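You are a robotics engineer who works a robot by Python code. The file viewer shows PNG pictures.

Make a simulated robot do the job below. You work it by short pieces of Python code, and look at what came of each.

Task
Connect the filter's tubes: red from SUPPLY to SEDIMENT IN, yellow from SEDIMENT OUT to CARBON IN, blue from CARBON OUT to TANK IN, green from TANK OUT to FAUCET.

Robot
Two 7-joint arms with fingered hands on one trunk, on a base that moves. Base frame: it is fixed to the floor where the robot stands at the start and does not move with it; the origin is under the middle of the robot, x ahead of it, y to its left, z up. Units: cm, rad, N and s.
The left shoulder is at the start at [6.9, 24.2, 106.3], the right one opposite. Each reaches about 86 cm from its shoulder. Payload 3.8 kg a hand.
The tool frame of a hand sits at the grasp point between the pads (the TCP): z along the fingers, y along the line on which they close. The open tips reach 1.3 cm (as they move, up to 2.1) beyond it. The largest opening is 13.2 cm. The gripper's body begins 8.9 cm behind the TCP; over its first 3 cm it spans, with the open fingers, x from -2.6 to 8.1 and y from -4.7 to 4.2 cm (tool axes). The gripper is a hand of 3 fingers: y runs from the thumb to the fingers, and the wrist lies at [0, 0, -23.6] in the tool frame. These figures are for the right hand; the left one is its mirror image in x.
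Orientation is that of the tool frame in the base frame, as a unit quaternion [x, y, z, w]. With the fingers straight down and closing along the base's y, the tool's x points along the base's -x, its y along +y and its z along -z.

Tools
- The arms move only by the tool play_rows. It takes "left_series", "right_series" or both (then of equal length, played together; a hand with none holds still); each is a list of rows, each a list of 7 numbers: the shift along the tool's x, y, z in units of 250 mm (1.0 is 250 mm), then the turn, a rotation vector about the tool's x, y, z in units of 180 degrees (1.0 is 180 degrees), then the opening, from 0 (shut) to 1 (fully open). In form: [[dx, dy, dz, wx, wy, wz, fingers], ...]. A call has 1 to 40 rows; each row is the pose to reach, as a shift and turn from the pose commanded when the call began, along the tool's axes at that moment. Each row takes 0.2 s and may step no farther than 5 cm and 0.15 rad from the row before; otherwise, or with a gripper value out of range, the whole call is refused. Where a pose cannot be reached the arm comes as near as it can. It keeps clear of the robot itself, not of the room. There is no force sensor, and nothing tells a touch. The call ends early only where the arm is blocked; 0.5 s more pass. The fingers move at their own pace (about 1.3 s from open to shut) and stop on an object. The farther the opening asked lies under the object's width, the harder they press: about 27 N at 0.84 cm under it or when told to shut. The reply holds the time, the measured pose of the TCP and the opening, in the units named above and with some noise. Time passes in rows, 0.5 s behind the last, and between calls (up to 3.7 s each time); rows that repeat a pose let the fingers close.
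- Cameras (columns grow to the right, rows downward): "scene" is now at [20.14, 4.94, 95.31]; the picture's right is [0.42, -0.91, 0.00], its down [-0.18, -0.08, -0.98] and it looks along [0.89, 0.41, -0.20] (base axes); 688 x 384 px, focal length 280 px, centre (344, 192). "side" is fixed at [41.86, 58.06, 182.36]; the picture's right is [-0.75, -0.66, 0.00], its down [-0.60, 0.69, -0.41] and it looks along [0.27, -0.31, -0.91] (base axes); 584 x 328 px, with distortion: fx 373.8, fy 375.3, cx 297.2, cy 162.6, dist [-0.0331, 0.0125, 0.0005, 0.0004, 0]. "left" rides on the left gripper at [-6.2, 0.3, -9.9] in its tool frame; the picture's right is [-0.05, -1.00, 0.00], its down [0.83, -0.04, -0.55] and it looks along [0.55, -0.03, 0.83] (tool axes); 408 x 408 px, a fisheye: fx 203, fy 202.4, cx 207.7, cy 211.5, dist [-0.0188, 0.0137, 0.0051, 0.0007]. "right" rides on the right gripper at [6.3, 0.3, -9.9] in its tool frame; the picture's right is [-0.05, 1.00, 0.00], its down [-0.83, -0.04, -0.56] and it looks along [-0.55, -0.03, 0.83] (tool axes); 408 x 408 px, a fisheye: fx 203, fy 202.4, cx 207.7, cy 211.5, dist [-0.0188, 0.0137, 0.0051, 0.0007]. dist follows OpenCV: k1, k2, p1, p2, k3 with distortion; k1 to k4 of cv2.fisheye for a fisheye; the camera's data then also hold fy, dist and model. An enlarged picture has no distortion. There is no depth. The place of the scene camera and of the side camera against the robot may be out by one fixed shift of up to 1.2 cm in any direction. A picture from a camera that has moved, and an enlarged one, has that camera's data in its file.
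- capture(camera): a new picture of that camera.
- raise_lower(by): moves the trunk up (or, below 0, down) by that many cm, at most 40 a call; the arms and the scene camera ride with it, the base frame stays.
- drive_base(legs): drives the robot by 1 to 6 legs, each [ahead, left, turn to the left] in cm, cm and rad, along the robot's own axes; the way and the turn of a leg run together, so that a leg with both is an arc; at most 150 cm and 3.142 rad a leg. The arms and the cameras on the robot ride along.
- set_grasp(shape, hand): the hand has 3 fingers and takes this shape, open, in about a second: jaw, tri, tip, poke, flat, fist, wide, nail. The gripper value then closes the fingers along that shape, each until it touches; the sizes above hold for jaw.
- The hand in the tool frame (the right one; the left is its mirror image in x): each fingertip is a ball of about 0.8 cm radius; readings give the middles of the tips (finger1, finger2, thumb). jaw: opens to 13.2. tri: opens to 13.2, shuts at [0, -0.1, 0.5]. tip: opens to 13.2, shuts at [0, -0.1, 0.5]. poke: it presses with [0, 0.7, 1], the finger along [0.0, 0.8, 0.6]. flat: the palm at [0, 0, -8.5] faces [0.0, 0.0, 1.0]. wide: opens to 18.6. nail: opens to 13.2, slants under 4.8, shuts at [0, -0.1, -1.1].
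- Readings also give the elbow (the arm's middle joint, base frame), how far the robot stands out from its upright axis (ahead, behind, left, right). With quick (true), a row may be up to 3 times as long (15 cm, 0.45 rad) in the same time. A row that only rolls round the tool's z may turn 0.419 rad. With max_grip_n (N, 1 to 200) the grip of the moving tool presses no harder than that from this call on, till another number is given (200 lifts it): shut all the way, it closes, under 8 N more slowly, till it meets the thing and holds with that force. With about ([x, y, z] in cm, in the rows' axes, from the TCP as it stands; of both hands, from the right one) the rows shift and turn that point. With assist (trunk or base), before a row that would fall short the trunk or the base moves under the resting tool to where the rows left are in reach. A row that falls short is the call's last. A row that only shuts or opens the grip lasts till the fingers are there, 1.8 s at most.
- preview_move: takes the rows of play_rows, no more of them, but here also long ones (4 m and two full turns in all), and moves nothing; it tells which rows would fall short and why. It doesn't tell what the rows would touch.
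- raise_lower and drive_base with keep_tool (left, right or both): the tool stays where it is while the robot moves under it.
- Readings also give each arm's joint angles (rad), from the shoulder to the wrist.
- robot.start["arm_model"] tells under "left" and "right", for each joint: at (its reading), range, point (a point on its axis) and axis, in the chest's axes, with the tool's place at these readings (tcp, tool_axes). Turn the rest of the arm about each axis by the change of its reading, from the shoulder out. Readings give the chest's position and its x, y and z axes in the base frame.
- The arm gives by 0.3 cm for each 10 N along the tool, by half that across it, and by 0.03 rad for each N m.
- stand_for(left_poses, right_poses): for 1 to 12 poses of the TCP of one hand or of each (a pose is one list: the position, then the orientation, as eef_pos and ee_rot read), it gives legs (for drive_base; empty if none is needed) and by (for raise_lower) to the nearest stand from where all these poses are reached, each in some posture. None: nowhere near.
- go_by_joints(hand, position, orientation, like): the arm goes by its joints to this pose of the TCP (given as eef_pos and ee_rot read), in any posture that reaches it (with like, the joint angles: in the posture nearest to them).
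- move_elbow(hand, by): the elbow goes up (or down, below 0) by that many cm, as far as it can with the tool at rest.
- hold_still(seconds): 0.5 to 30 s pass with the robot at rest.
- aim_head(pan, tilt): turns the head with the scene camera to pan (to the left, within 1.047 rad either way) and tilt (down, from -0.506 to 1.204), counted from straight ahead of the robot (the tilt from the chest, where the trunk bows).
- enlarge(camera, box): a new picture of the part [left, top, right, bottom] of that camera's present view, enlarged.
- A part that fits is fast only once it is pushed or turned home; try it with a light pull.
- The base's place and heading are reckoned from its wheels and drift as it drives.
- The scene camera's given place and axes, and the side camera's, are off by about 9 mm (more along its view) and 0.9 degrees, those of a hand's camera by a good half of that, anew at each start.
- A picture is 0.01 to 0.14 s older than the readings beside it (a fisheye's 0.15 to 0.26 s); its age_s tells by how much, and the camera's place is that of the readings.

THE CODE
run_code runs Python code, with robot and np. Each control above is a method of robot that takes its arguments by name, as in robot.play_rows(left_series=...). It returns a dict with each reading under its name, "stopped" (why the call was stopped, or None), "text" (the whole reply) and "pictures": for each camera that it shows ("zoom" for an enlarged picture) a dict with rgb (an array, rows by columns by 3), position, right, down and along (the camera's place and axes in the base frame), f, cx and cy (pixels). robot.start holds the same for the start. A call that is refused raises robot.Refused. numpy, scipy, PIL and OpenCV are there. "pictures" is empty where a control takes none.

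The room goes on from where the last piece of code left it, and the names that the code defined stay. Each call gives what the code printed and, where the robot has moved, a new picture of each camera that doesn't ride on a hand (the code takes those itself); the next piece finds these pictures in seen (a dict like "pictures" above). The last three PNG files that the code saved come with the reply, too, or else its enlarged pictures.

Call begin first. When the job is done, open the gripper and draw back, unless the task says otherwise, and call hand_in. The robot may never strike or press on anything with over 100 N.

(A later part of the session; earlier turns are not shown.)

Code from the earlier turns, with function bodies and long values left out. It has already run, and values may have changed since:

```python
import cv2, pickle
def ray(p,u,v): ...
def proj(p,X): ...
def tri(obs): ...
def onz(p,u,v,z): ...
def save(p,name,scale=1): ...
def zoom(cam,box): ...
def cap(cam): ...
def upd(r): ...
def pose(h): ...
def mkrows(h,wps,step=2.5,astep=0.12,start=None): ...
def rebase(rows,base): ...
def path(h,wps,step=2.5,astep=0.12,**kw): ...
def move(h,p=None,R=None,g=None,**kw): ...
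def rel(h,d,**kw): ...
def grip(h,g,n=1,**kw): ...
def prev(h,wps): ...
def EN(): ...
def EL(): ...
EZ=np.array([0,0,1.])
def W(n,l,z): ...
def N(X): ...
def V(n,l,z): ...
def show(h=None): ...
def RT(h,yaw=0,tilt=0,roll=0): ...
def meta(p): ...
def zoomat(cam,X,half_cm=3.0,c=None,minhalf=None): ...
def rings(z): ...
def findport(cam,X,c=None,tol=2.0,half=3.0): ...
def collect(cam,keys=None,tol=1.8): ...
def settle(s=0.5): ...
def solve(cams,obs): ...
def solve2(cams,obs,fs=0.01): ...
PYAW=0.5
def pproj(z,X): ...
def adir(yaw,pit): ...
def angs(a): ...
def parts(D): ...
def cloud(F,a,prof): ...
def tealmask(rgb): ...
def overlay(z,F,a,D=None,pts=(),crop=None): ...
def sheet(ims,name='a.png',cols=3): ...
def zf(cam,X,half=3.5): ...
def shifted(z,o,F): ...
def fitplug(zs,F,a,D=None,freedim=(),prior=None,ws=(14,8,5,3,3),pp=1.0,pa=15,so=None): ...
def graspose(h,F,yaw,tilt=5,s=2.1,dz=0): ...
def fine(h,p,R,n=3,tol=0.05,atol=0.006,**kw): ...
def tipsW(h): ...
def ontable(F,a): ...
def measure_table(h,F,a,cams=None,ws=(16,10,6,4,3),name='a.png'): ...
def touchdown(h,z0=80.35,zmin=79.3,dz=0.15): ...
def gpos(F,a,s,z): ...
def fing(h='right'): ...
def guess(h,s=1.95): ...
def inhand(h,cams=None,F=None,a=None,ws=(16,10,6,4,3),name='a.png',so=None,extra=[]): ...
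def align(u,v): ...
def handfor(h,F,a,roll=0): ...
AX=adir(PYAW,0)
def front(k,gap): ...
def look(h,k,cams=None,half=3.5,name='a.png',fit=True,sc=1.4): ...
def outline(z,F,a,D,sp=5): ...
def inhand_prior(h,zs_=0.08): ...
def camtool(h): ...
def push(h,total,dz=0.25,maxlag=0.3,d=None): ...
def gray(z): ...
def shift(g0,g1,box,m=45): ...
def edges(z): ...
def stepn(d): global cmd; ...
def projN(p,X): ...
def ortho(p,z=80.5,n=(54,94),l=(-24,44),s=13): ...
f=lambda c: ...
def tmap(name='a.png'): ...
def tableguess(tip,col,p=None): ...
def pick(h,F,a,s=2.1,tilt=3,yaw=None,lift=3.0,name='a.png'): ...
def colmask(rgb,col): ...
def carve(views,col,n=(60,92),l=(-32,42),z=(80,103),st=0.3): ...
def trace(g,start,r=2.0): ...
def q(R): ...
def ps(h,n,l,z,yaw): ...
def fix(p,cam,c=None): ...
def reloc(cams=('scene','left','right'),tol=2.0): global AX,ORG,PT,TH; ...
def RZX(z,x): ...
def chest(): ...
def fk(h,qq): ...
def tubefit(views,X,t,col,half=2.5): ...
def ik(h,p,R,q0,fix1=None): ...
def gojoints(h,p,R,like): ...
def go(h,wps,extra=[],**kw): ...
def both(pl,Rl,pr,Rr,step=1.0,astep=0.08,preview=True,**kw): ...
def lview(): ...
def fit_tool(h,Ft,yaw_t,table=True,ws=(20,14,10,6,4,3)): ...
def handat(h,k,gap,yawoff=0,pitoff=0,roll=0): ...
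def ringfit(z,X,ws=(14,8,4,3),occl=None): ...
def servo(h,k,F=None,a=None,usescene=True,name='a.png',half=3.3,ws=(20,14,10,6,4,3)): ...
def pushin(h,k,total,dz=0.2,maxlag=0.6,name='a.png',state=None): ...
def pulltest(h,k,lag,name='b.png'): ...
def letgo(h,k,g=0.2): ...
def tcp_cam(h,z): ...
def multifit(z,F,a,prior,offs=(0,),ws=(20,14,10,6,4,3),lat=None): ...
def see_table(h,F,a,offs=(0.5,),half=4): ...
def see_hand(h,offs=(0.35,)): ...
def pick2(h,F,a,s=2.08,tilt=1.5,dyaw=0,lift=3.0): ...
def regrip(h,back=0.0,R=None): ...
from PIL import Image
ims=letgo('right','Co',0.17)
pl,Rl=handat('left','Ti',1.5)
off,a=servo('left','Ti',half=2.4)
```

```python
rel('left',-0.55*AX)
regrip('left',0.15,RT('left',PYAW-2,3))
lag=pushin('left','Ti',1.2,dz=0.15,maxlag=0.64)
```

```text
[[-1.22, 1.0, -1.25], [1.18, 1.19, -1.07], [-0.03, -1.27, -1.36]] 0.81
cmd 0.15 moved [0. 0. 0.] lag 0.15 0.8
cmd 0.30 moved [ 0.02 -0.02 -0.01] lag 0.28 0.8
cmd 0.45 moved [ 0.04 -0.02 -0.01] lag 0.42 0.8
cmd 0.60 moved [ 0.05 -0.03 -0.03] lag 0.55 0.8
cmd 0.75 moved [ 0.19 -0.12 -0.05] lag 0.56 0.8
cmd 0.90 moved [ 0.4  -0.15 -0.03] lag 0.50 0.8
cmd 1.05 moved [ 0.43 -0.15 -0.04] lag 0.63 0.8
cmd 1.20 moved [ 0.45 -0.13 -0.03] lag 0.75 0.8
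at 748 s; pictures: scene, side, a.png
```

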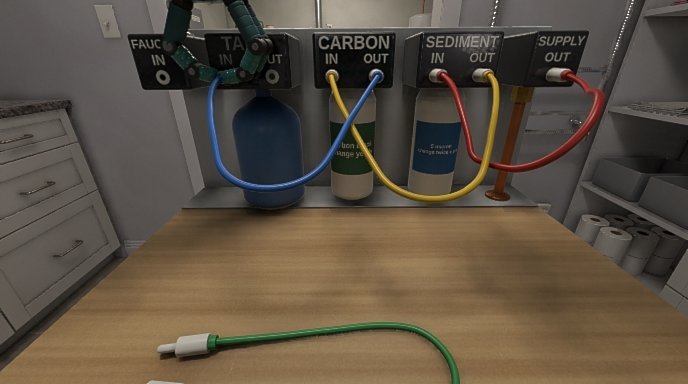

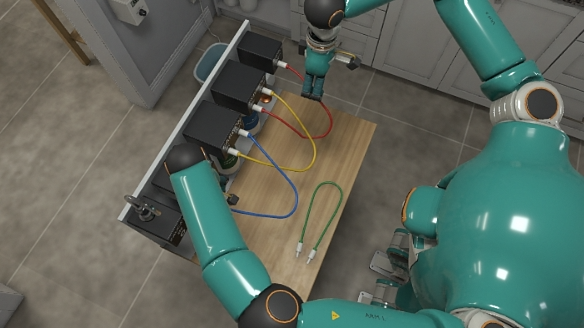

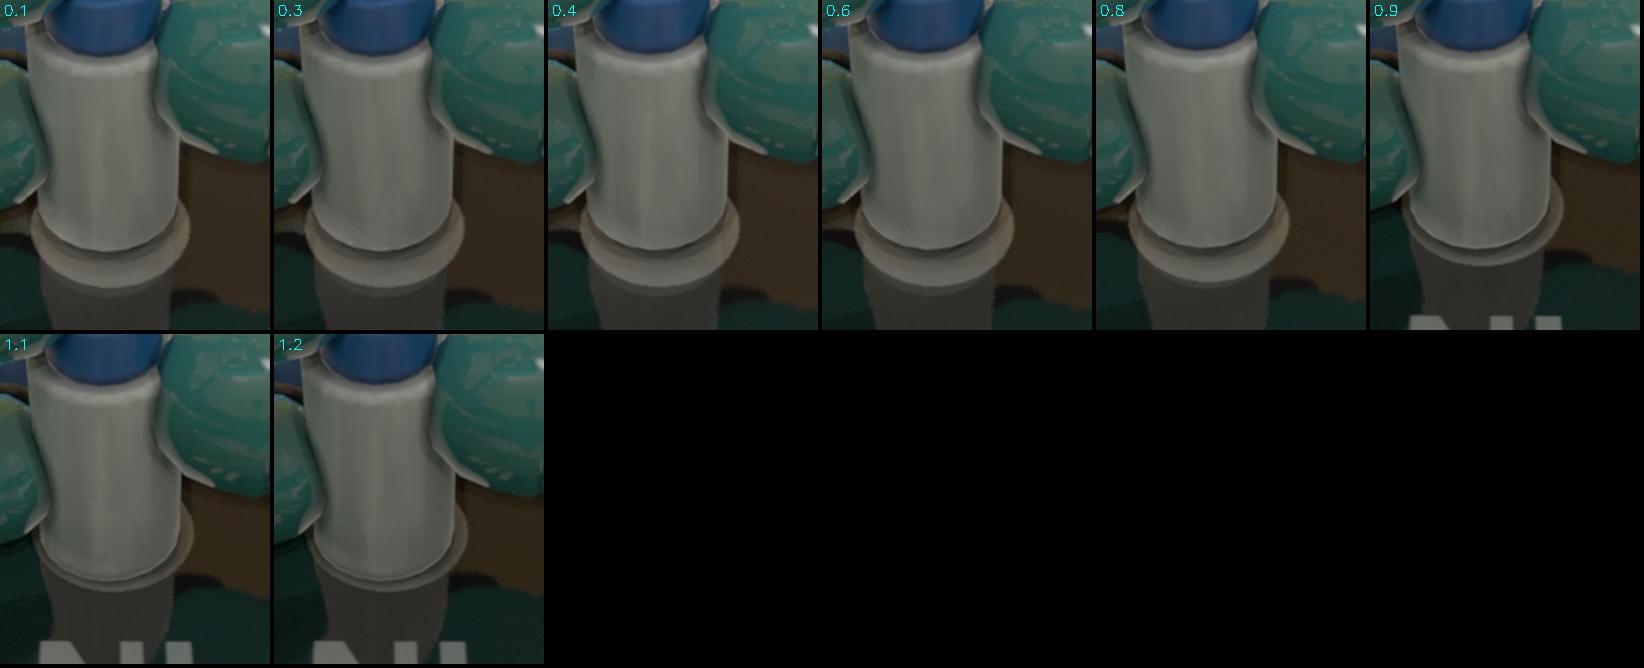

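```python
ims=pulltest('left','Ti',lag)
sheet(ims,'b.png')
```

```text
pull 0.17 moved 0.01
pull 0.34 moved 0.04
pull 0.51 moved 0.13
at 752 s; pictures: scene, side, b.png
```

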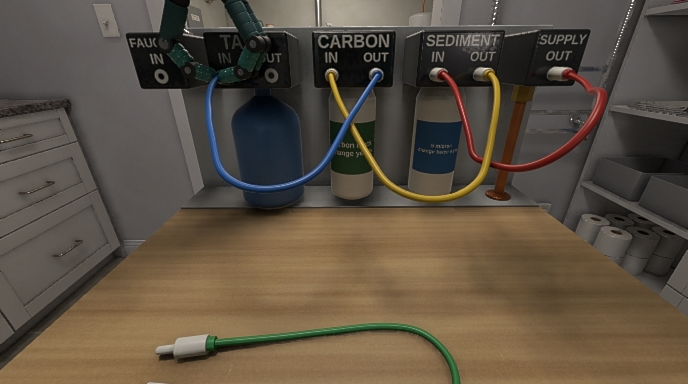

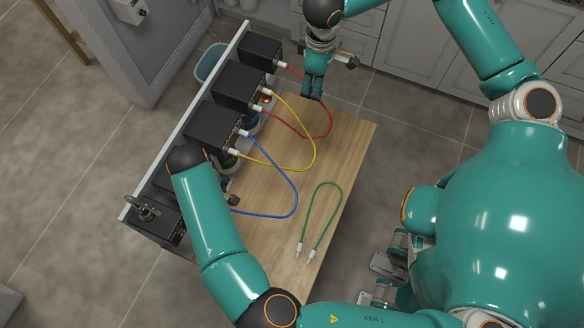

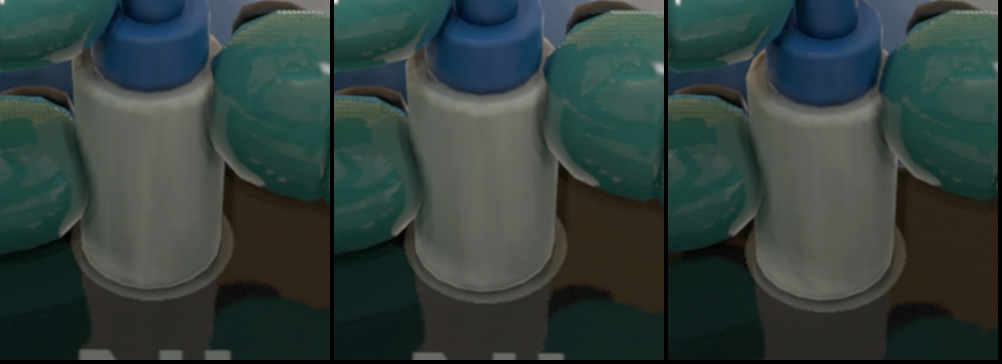

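```python
ims=letgo('left','Ti',0.2)
go('left',[(W(72,44,110),RT('left',30,0))],step=2.0);settle(1.0)
sheet(ims,'b.png');tmap('a.png');show()
```

```text
left nlz [ 71.872  44.099 109.75 ] x [0.868 0.497 0.004] z [ 0.004  0.    -1.   ] gap 2.55 q [2.323, 1.461, -1.874, 1.768, 2.035, -1.525, -0.384] elb [ 46.523  60.309 133.06 ]
right nlz [ 74.157  -4.15  109.81 ] x [-0.996 -0.087 -0.001] z [ 0.001 -0.006 -1.   ] gap 2.18 q [1.934, 1.101, -1.236, 1.684, 1.881, -1.742, -0.604] elb [ 57.117 -28.065 127.89 ]
at 760 s; pictures: scene, side, b.png, a.png
```

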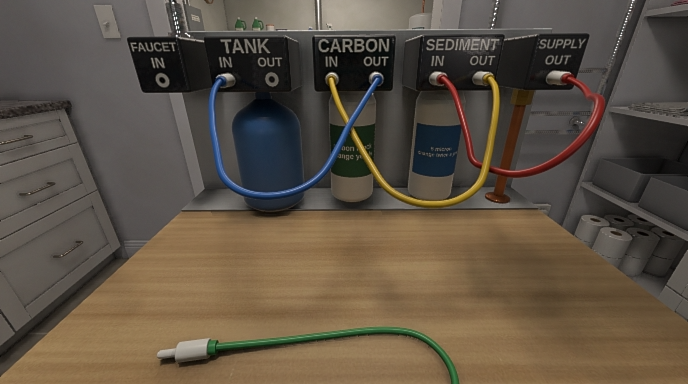

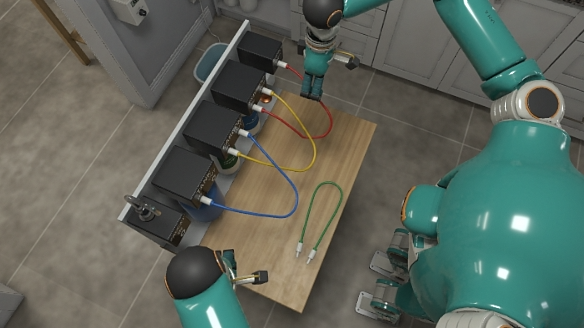

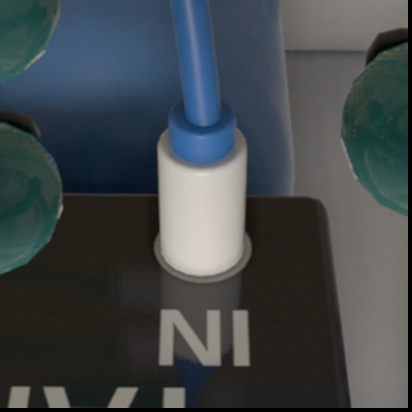

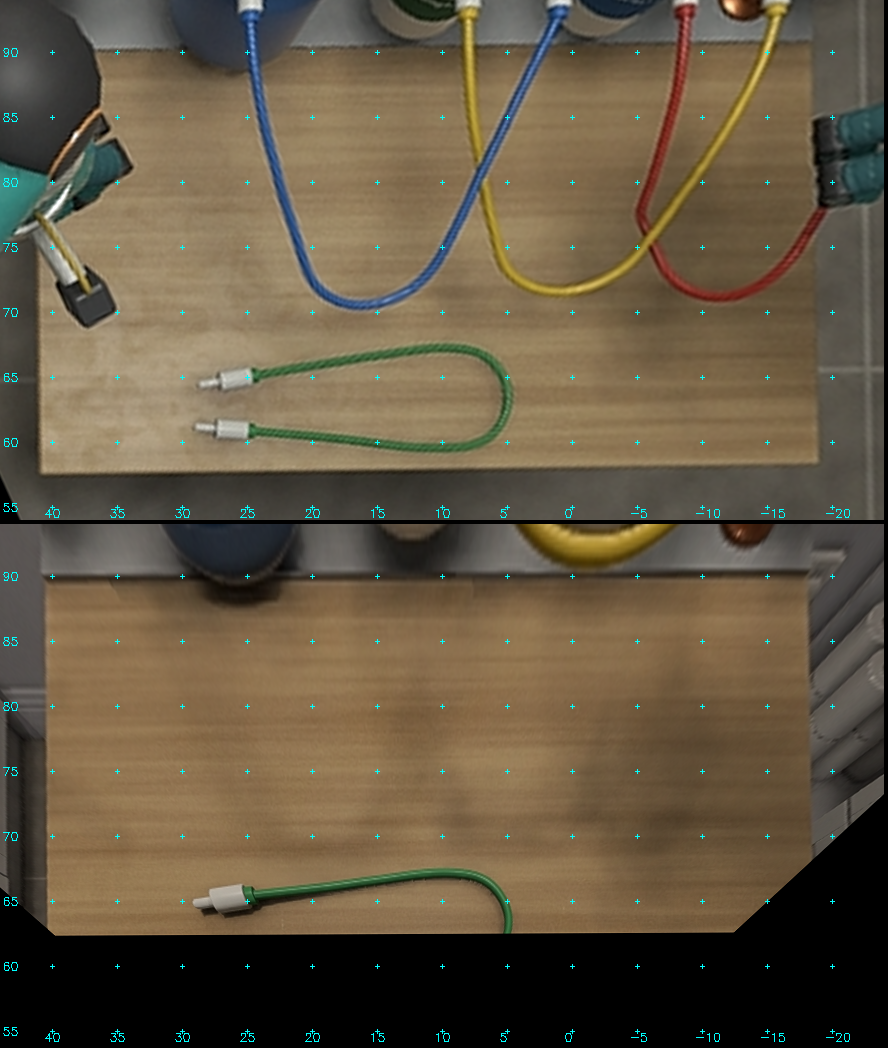

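```python
go('left',[(W(63,42,100),RT('left',0,0),0.0),(W(62,36,90),RT('left',0,0),0.0),(W(62.8,19,87),RT('left',0,0),0.0),(W(63.1,19,83),RT('left',0,0),0.0)],step=1.8);settle(1.0)
show('left');fing('left')
z=zf('left',W(63.2,20,80.3),9)
sheet([overlay(z,None,None),cap('left')['rgb']],'a.png')
```

```text
left nlz [63.11  18.976 83.27 ] x [ 1.     0.006 -0.004] z [-0.004  0.001 -1.   ] gap 0.03 q [1.976, 0.726, -1.922, 2.037, 1.557, -0.962, 0.096] elb [ 62.395  43.677 124.03 ]
[[-1.23, 0.39, -1.09], [1.17, 0.28, -1.03], [0.01, -0.67, -1.24]] 0.03
at 767 s; pictures: scene, side, a.png
```

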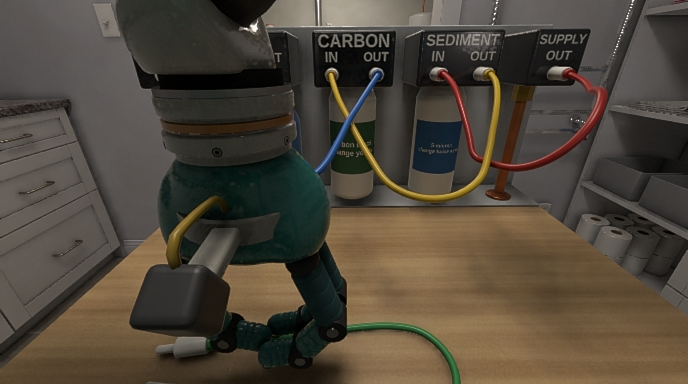

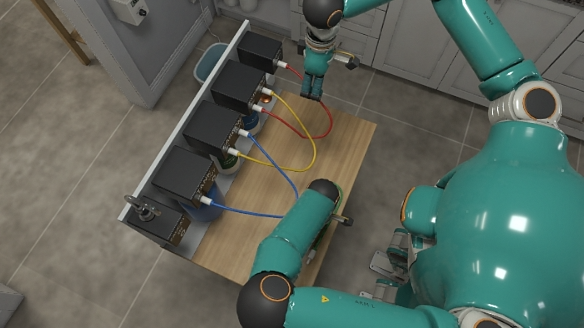

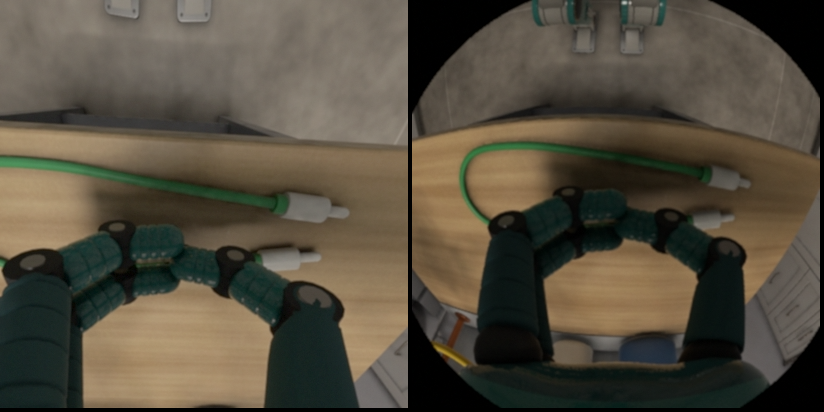

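```python
go('left',[(W(63.0,18.5,81.0),RT('left',0,0),0.0)],step=0.7);settle()
ims=[overlay(zf('left',W(63.2,20,80.3),9),None,None)]
lag=touchdown('left');rel('left',(lag+0.05)*EZ);show('left')
ims.append(overlay(zf('left',W(63.2,20,80.3),9),None,None))
rel('left',V(3.4,0,0),step=0.4);settle(1.0)
ims.append(overlay(zf('left',W(65,20,80.3),9),None,None))
sheet(ims,'b.png');tmap('a.png')
```

```text
touch [81.08 80.7  80.6  80.48 80.34 80.18 79.99 79.88 79.56 79.54 79.61 79.58 79.57] 0.29
left nlz [63.042 18.441 79.6  ] x [ 1.    -0.005 -0.006] z [-0.006  0.003 -1.   ] gap 0.03 q [1.916, 0.661, -1.962, 1.984, 1.487, -0.92, 0.12] elb [ 63.151  42.046 121.49 ]
at 779 s; pictures: scene, side, b.png, a.png
```

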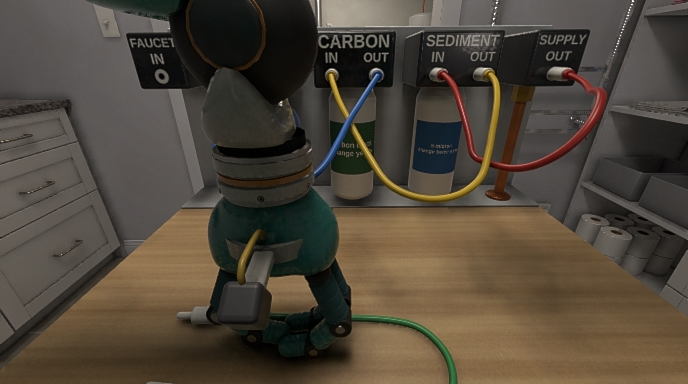

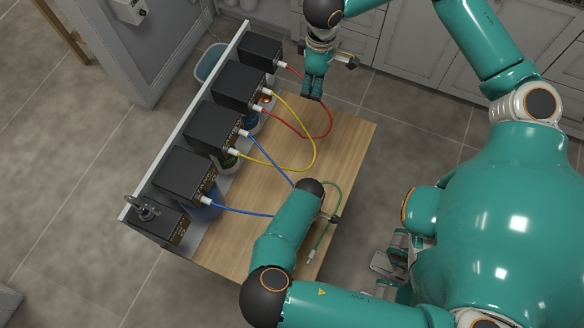

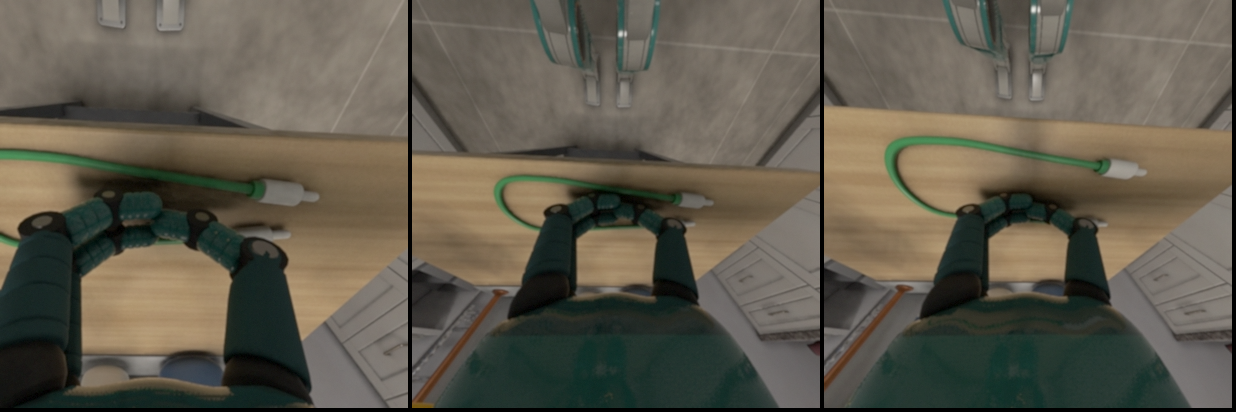

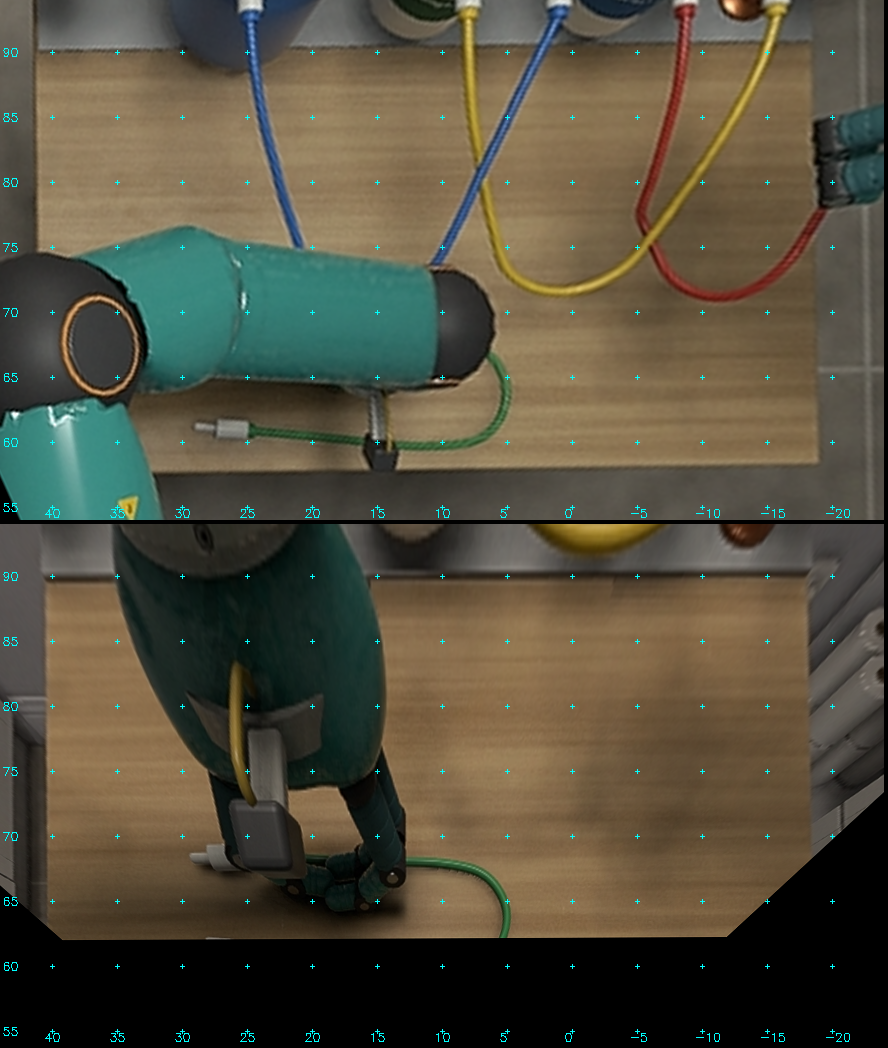

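```python
rel('left',V(-1.5,0,0.1),step=0.5)
go('left',[(W(63,19,85),RT('left',0,0),0.0),(W(61.2,25.2,86),RT('left',83,1.5),0.19),(W(61.1,25.2,83.5),RT('left',83,1.5),0.19)],step=1.2);settle(1.0)
show('left')
G1=W(61.2,27.4,80.75);A1=adir(86,0)
G1,A1,p_,im=see_table('left',G1,A1)
sheet([im,cap('left')['rgb']],'a.png')
```

```text
left nlz [60.96  25.048 83.53 ] x [0.123 0.992 0.025] z [ 0.008  0.024 -1.   ] gap 2.41 q [1.988, 0.894, -2.0, 2.213, 1.45, -0.953, 1.566] elb [ 60.786  48.366 125.53 ]
left plug [61.383 27.688 80.819] [85.5 -0.7] ([120], 0.31) ('tool', array([2.634, 0.216, 2.757]))
at 785 s; pictures: scene, side, a.png
```

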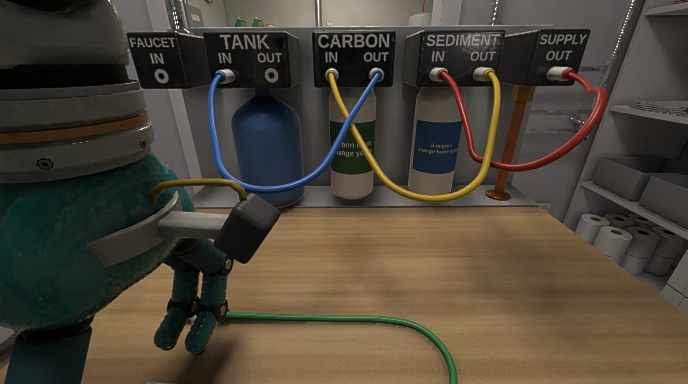

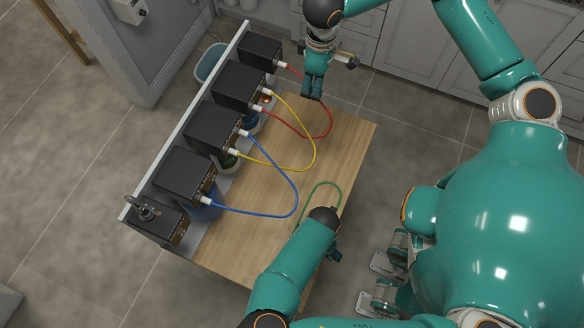

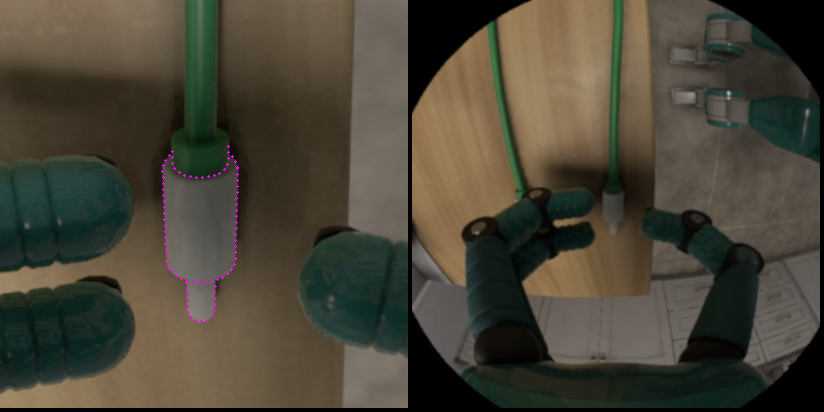

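```python
pick2('left',G1,A1,s=2.05,dyaw=-3,lift=3)
show('left')
```

```text
left plug [61.382 27.688 80.825] [85.4 -0.5] ([122], 0.41) ('tool', array([2.634, 0.215, 2.751]))
left plug [61.293 27.626 80.832] [85.4 -0.2] ([119], 0.37) ('tool', array([ 2.076, -0.105, -0.484]))
touch [80.31 80.22 80.11 80.01 79.72 79.67 79.7 ] 0.29
left in hand [ 2.168 -0.209 -1.098] [ 0.996 -0.089  0.021] ([116], 0.48) [[-1.18, 0.98, -1.11], [1.21, 1.08, -1.12], [-0.04, -1.37, -1.36]]
left in hand [ 2.275 -0.201 -0.896] [ 0.997 -0.083  0.006] ([113], 0.45) [[-1.16, 1.17, -1.04], [1.21, 1.08, -1.12], [0.04, -1.4, -1.14]]
left nlz [61.475 25.67  82.62 ] x [0.13  0.991 0.023] z [ 0.005  0.022 -1.   ] gap 0.72 q [1.957, 0.908, -1.998, 2.197, 1.431, -0.955, 1.534] elb [ 60.658  49.206 124.43 ]
at 796 s; pictures: scene, side, a.png
```

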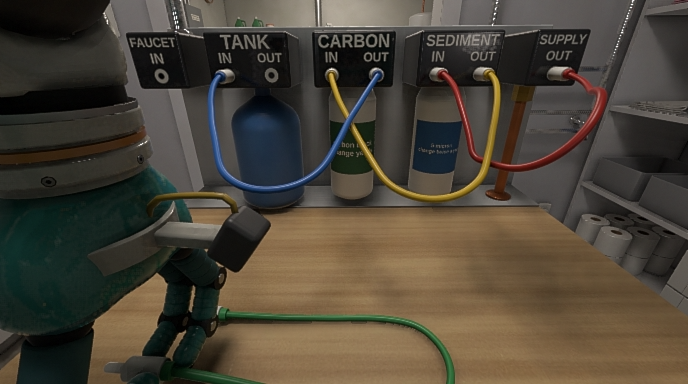

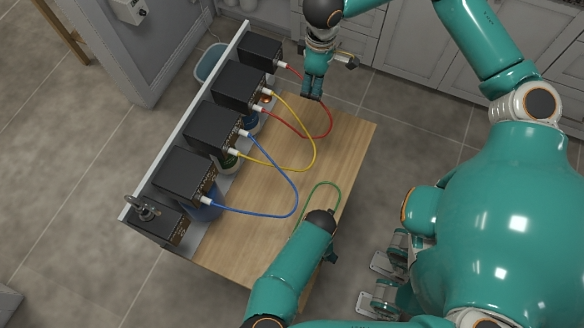

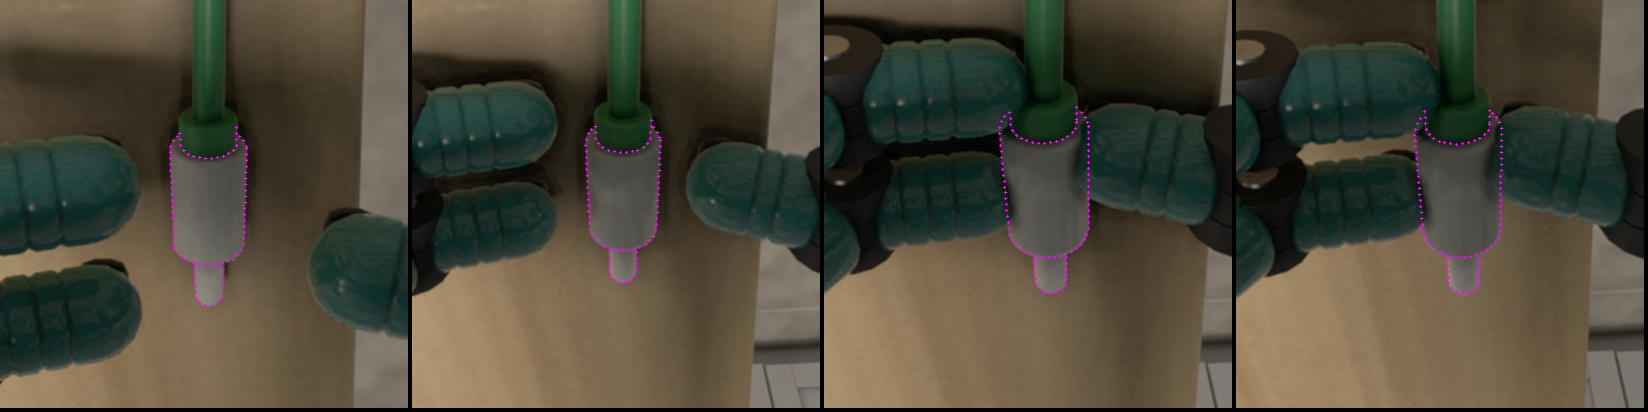

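```python
go('left',[(W(61,30,89),RT('left',85,0))],step=0.8);settle(0.5)
robot.aim_head(pan=1.04,tilt=0.7);c=fix(cap('scene'),'scene')
for uv in [(100,100),(344,100),(600,100),(100,200),(344,200),(600,200),(344,300)]:
    print(uv,np.round(N(onz(c,*uv,0)),0))
Image.fromarray(c['rgb']).resize((1376,768)).save('b.png')
robot.aim_head(pan=0,tilt=0.55);settle();tmap('a.png')
```

```text
(100, 100) [ 57. 369.   0.]
(344, 100) [220. 206.  -0.]
(600, 100) [385.  41.   0.]
(100, 200) [ 28. 197.   0.]
(344, 200) [123. 104.   0.]
(600, 200) [220.   9.   0.]
(344, 300) [83. 62.  0.]
at 803 s; pictures: scene, side, b.png, a.png
```

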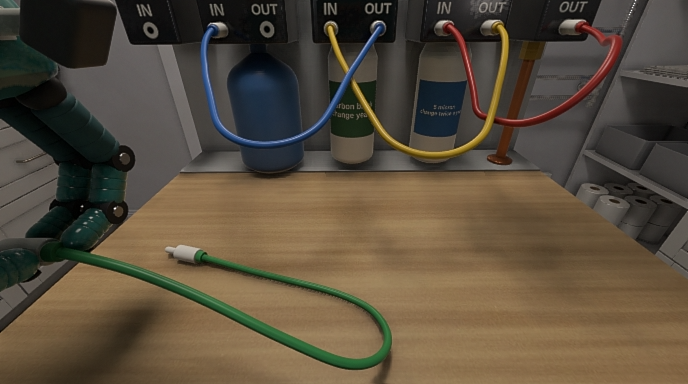

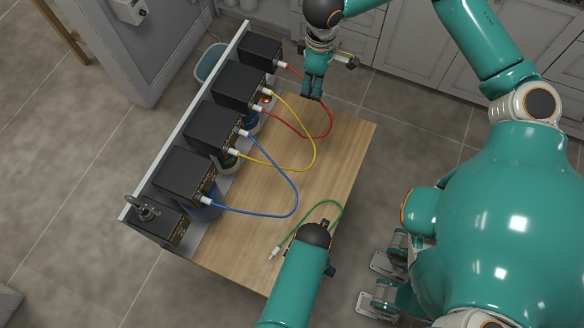

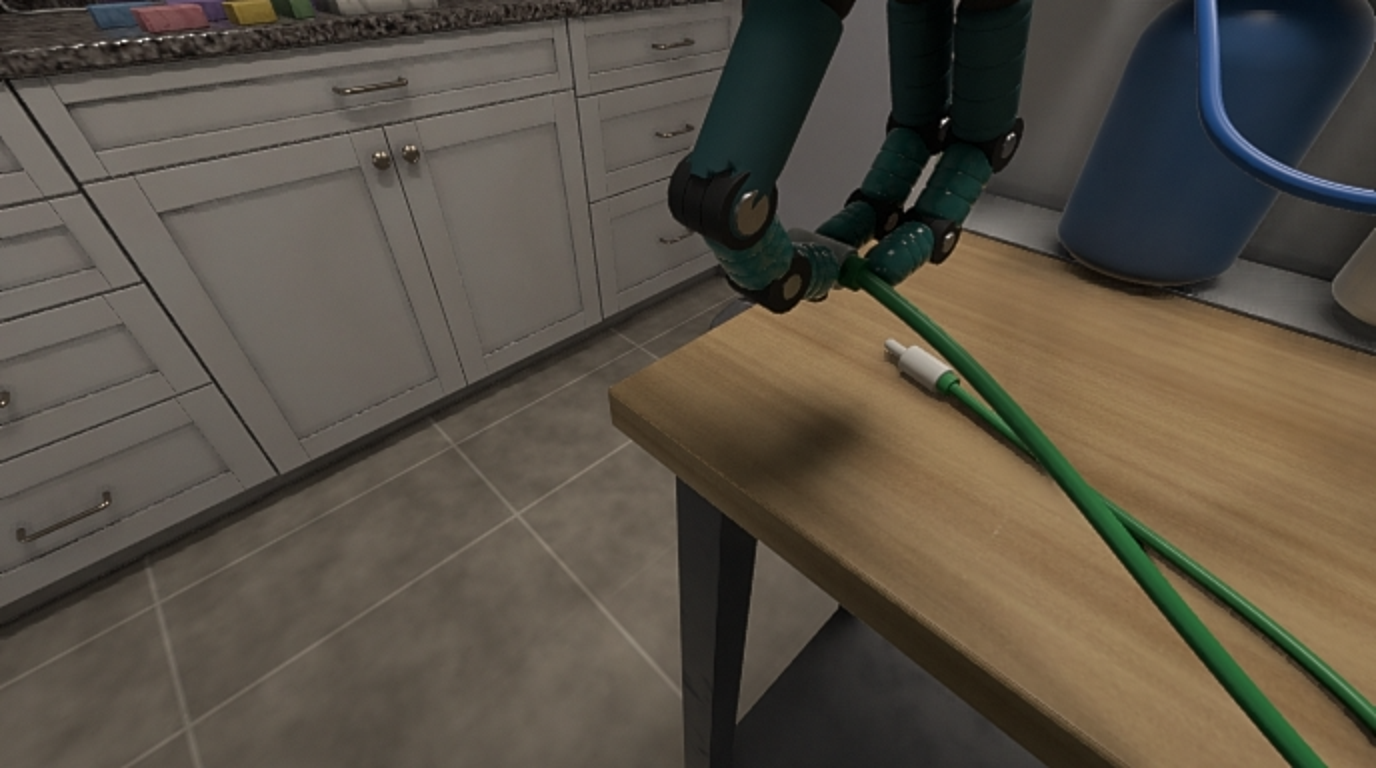

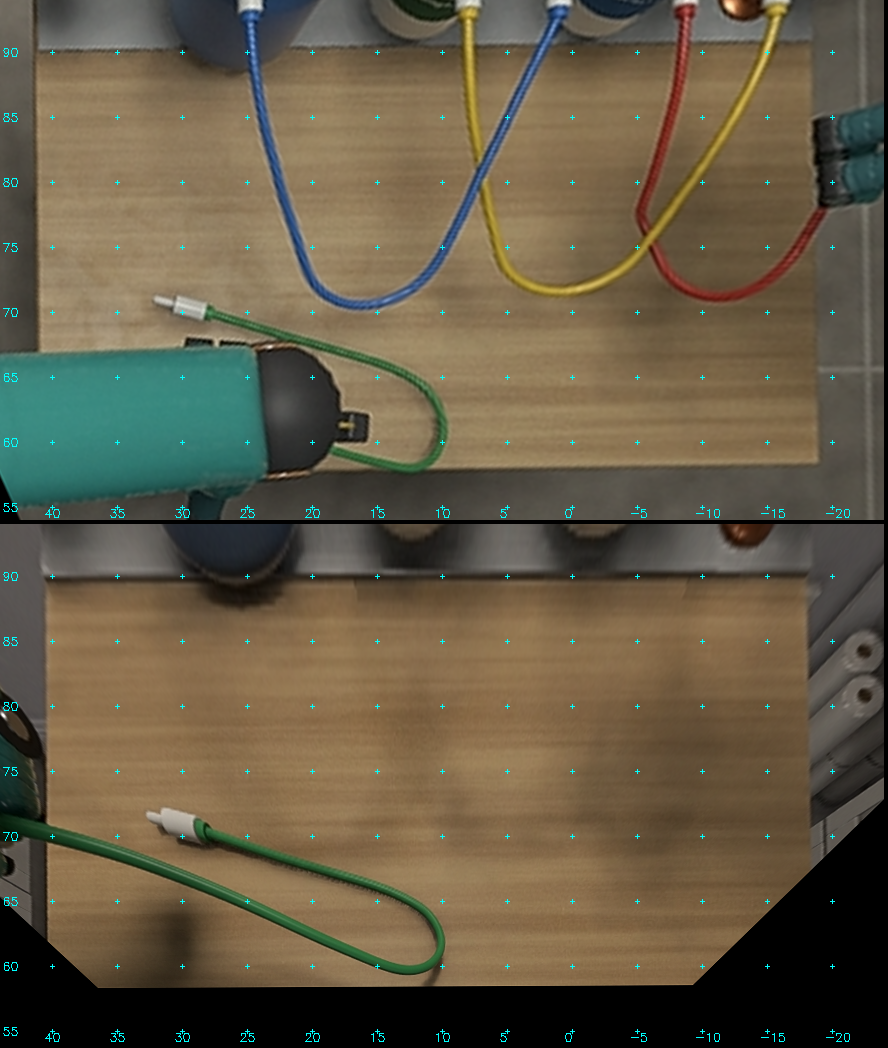

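```python
r=upd(robot.drive_base(legs=[[-5,12,0]],keep_tool='left'));print(r['stopped']);settle(1.0)
robot.aim_head(pan=0,tilt=0.45);settle(0.5)
reloc(cams=('scene',));show();tmap('a.png')
```

```text
None
[]
shift [0. 0. 0.] res []
left nlz [60.86  30.344 89.04 ] x [0.085 0.996 0.005] z [-0.006  0.006 -1.   ] gap 0.69 q [2.089, 0.766, -1.871, 1.969, 1.759, -1.035, 1.417] elb [ 56.499  55.927 127.5  ]
right nlz [ 69.008   8.101 109.96 ] x [-0.996 -0.089 -0.001] z [ 0.001 -0.006 -1.   ] gap 2.18 q [1.953, 1.11, -1.227, 1.691, 1.887, -1.754, -0.595] elb [ 52.569 -15.903 127.24 ]
at 809 s; pictures: scene, side, a.png
```

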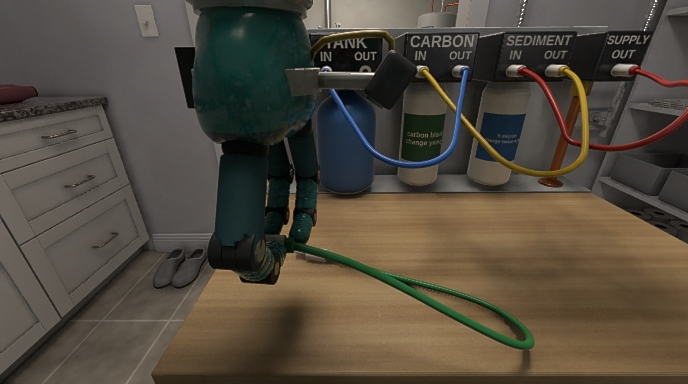

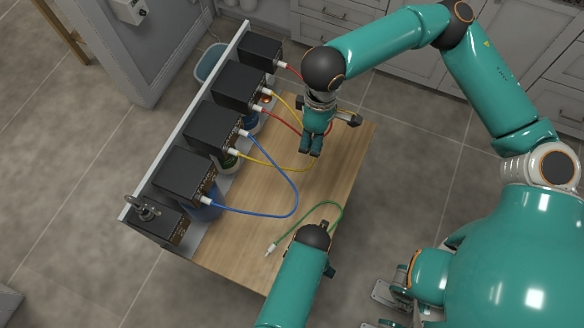

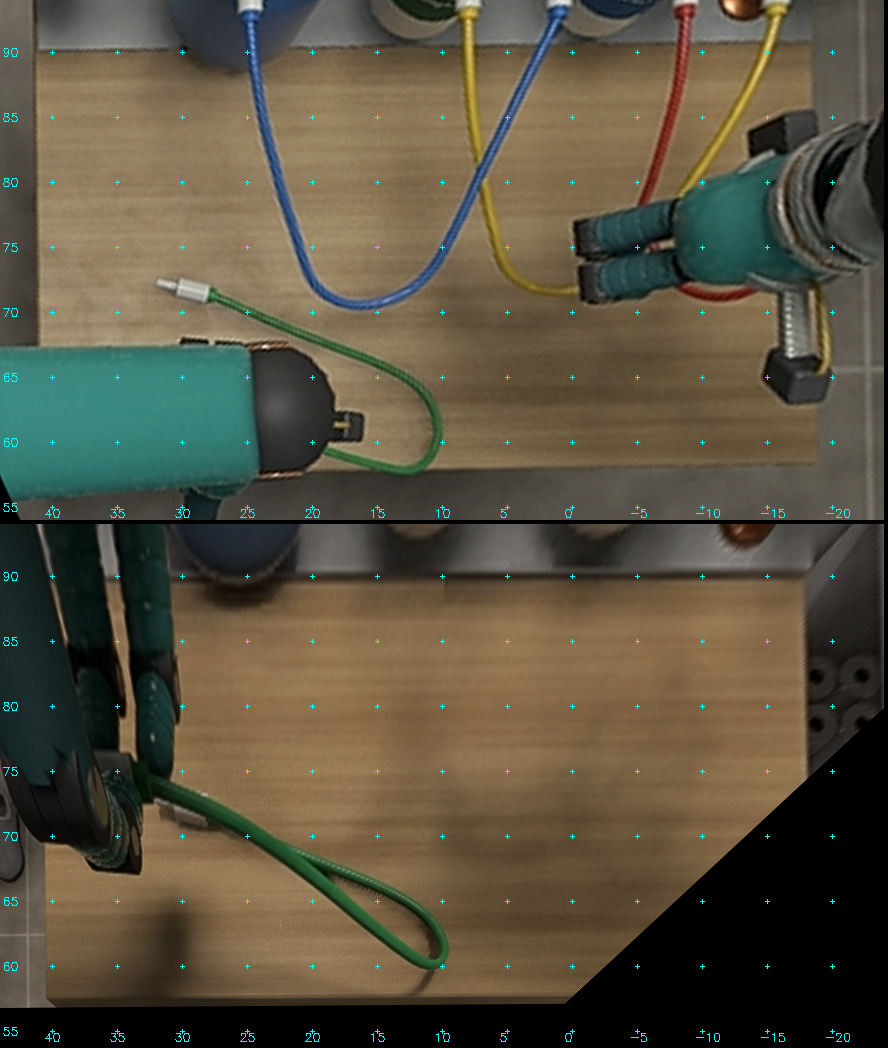

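```python
go('left',[(W(53,36,89),RT('left',95,0))],step=0.6,astep=0.04);settle(1.5)
robot.aim_head(pan=0,tilt=0.6);settle(0.5)
show('left');tmap('a.png')
```

```text
left nlz [53.016 36.225 88.92 ] x [-0.085  0.996  0.006] z [ 0.001  0.006 -1.   ] gap 0.69 q [2.115, 0.937, -1.951, 2.337, 1.569, -0.979, 1.815] elb [ 54.027  61.    129.24 ]
at 816 s; pictures: scene, side, a.png
```

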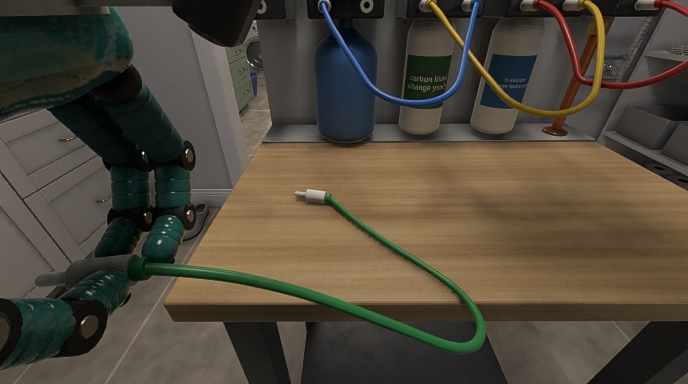

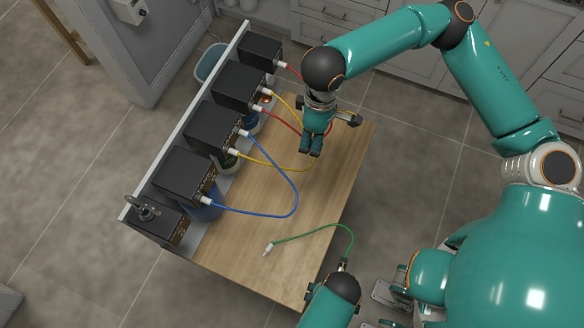

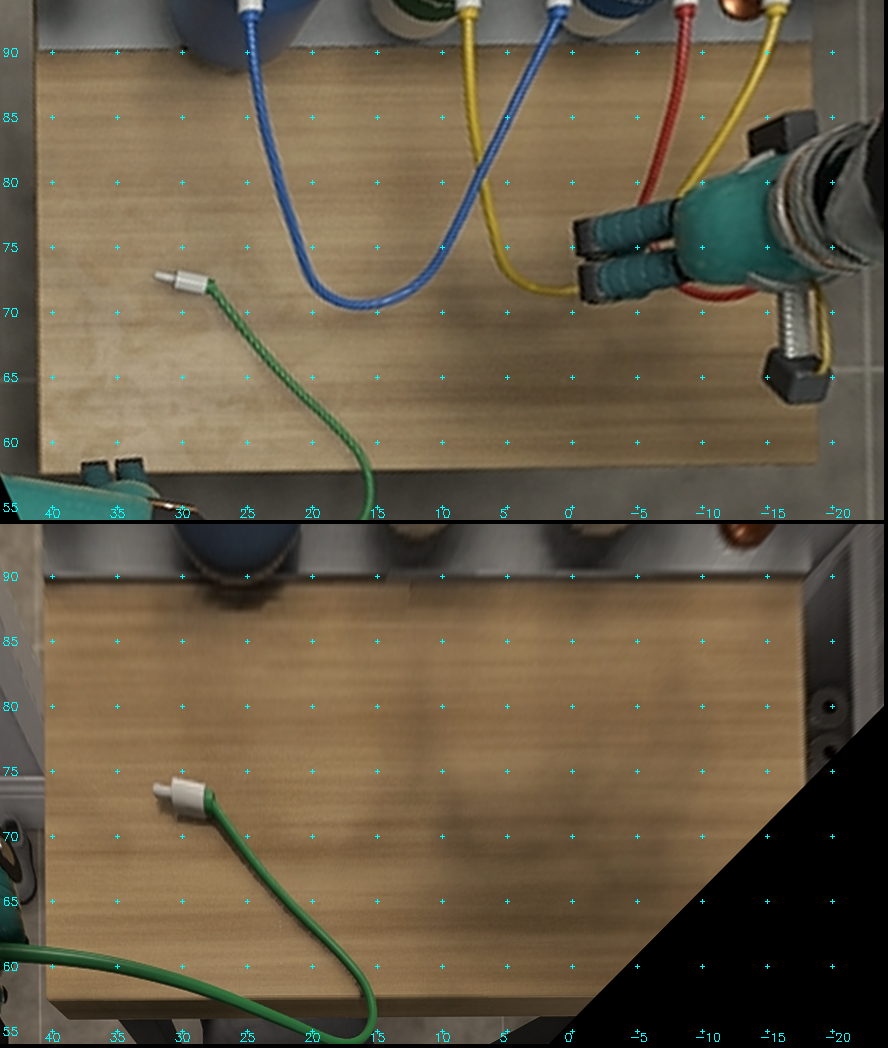

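```python
go('left',[(W(53,42,92),RT('left',65,0))],step=0.5,astep=0.035);settle(1.5)
show('left');tmap('a.png')
```

```text
left nlz [52.995 41.863 92.07 ] x [ 0.42   0.907 -0.005] z [ 0.001 -0.006 -1.   ] gap 0.69 q [2.152, 1.192, -1.979, 2.416, 1.63, -1.023, 1.096] elb [ 49.031  67.665 130.71 ]
at 822 s; pictures: scene, side, a.png
```

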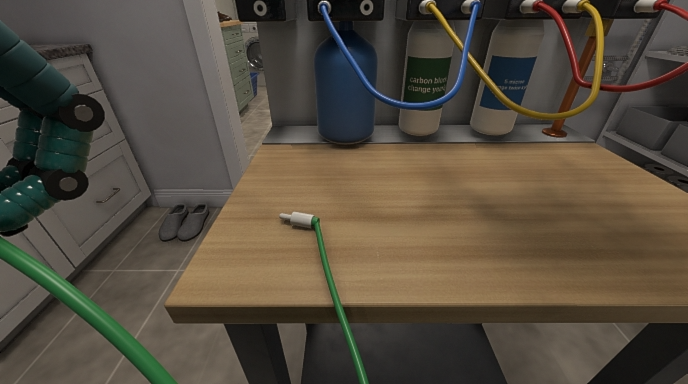

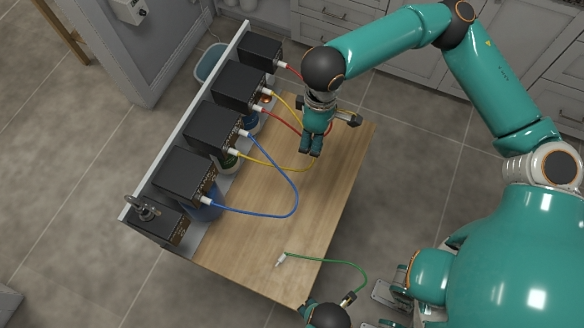

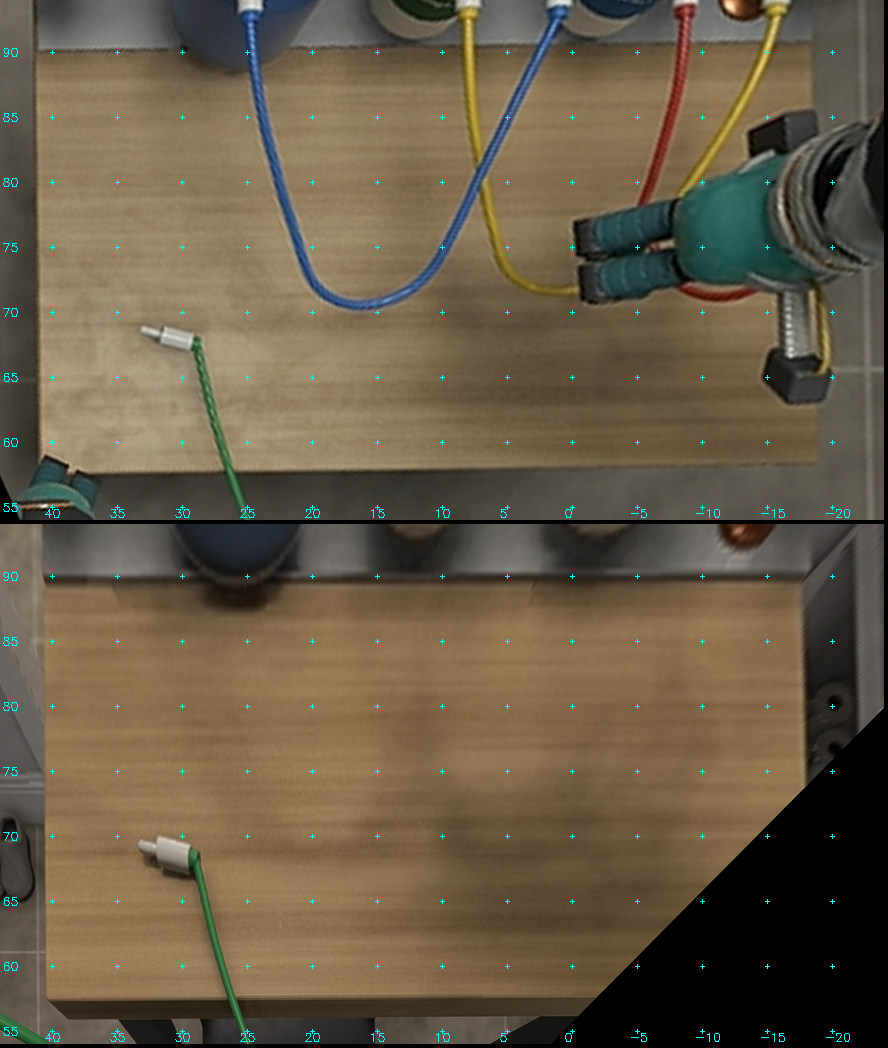

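```python
go('left',[(W(50,36,90),RT('left',80,0)),(W(50,31,89),RT('left',90,0))],step=0.5,astep=0.035);settle(1.5)
show('left');tmap('a.png')
```

```text
left nlz [50.072 31.038 88.96 ] x [0.005 1.    0.003] z [ 0.     0.003 -1.   ] gap 0.69 q [2.147, 0.759, -1.88, 2.339, 1.58, -0.983, 1.923] elb [ 56.064  54.869 129.18 ]
at 829 s; pictures: scene, side, a.png
```

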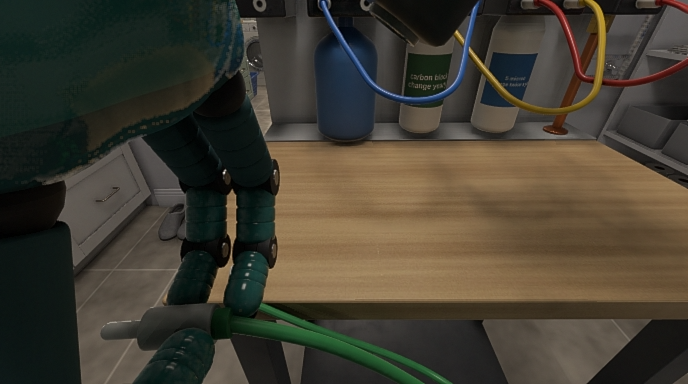

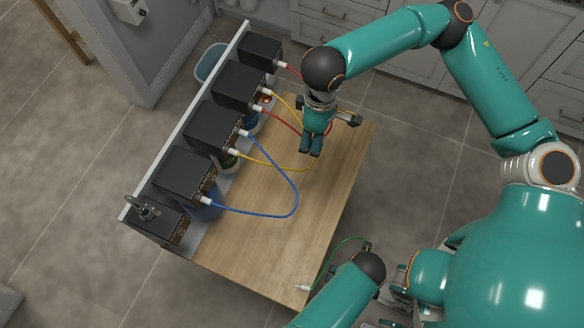

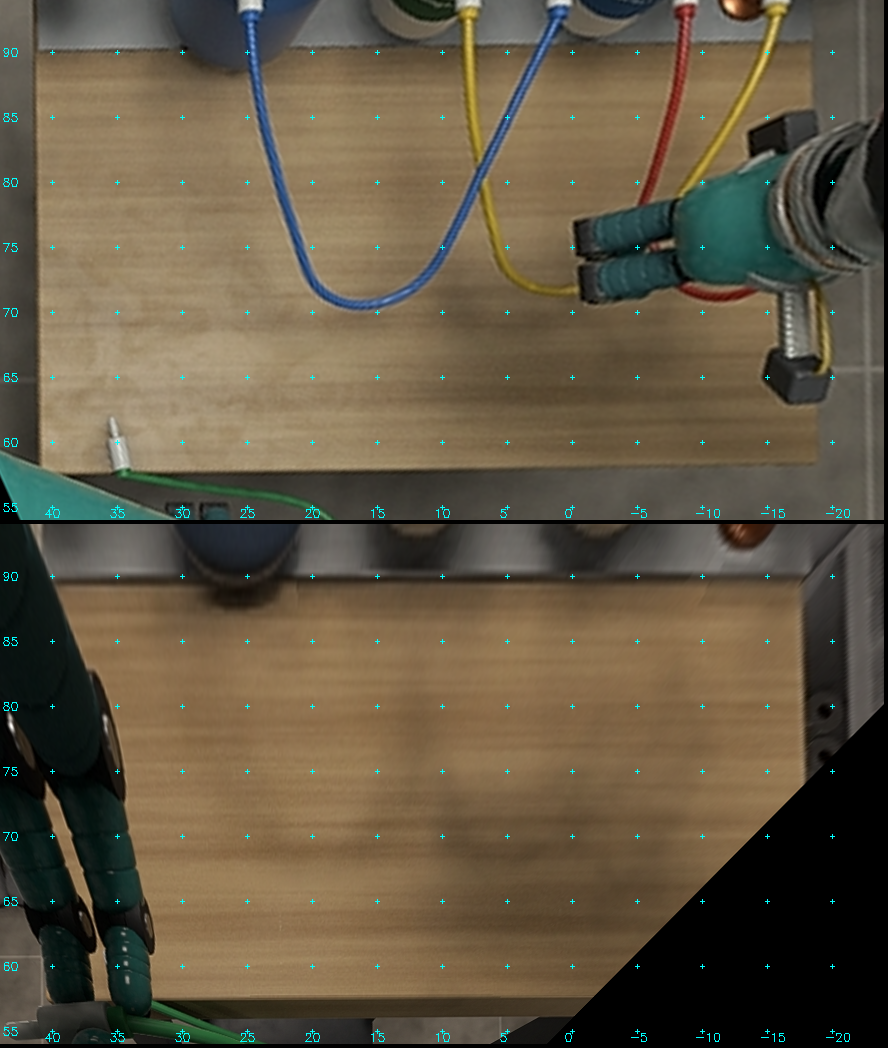

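```python
c=cap('left')
sheet([overlay(zf('side',W(58,28,81),13),None,None),cv2.resize(c['rgb'],None,fx=1.5,fy=1.5)],'a.png')
```

```text
at 829 s; pictures: a.png
```

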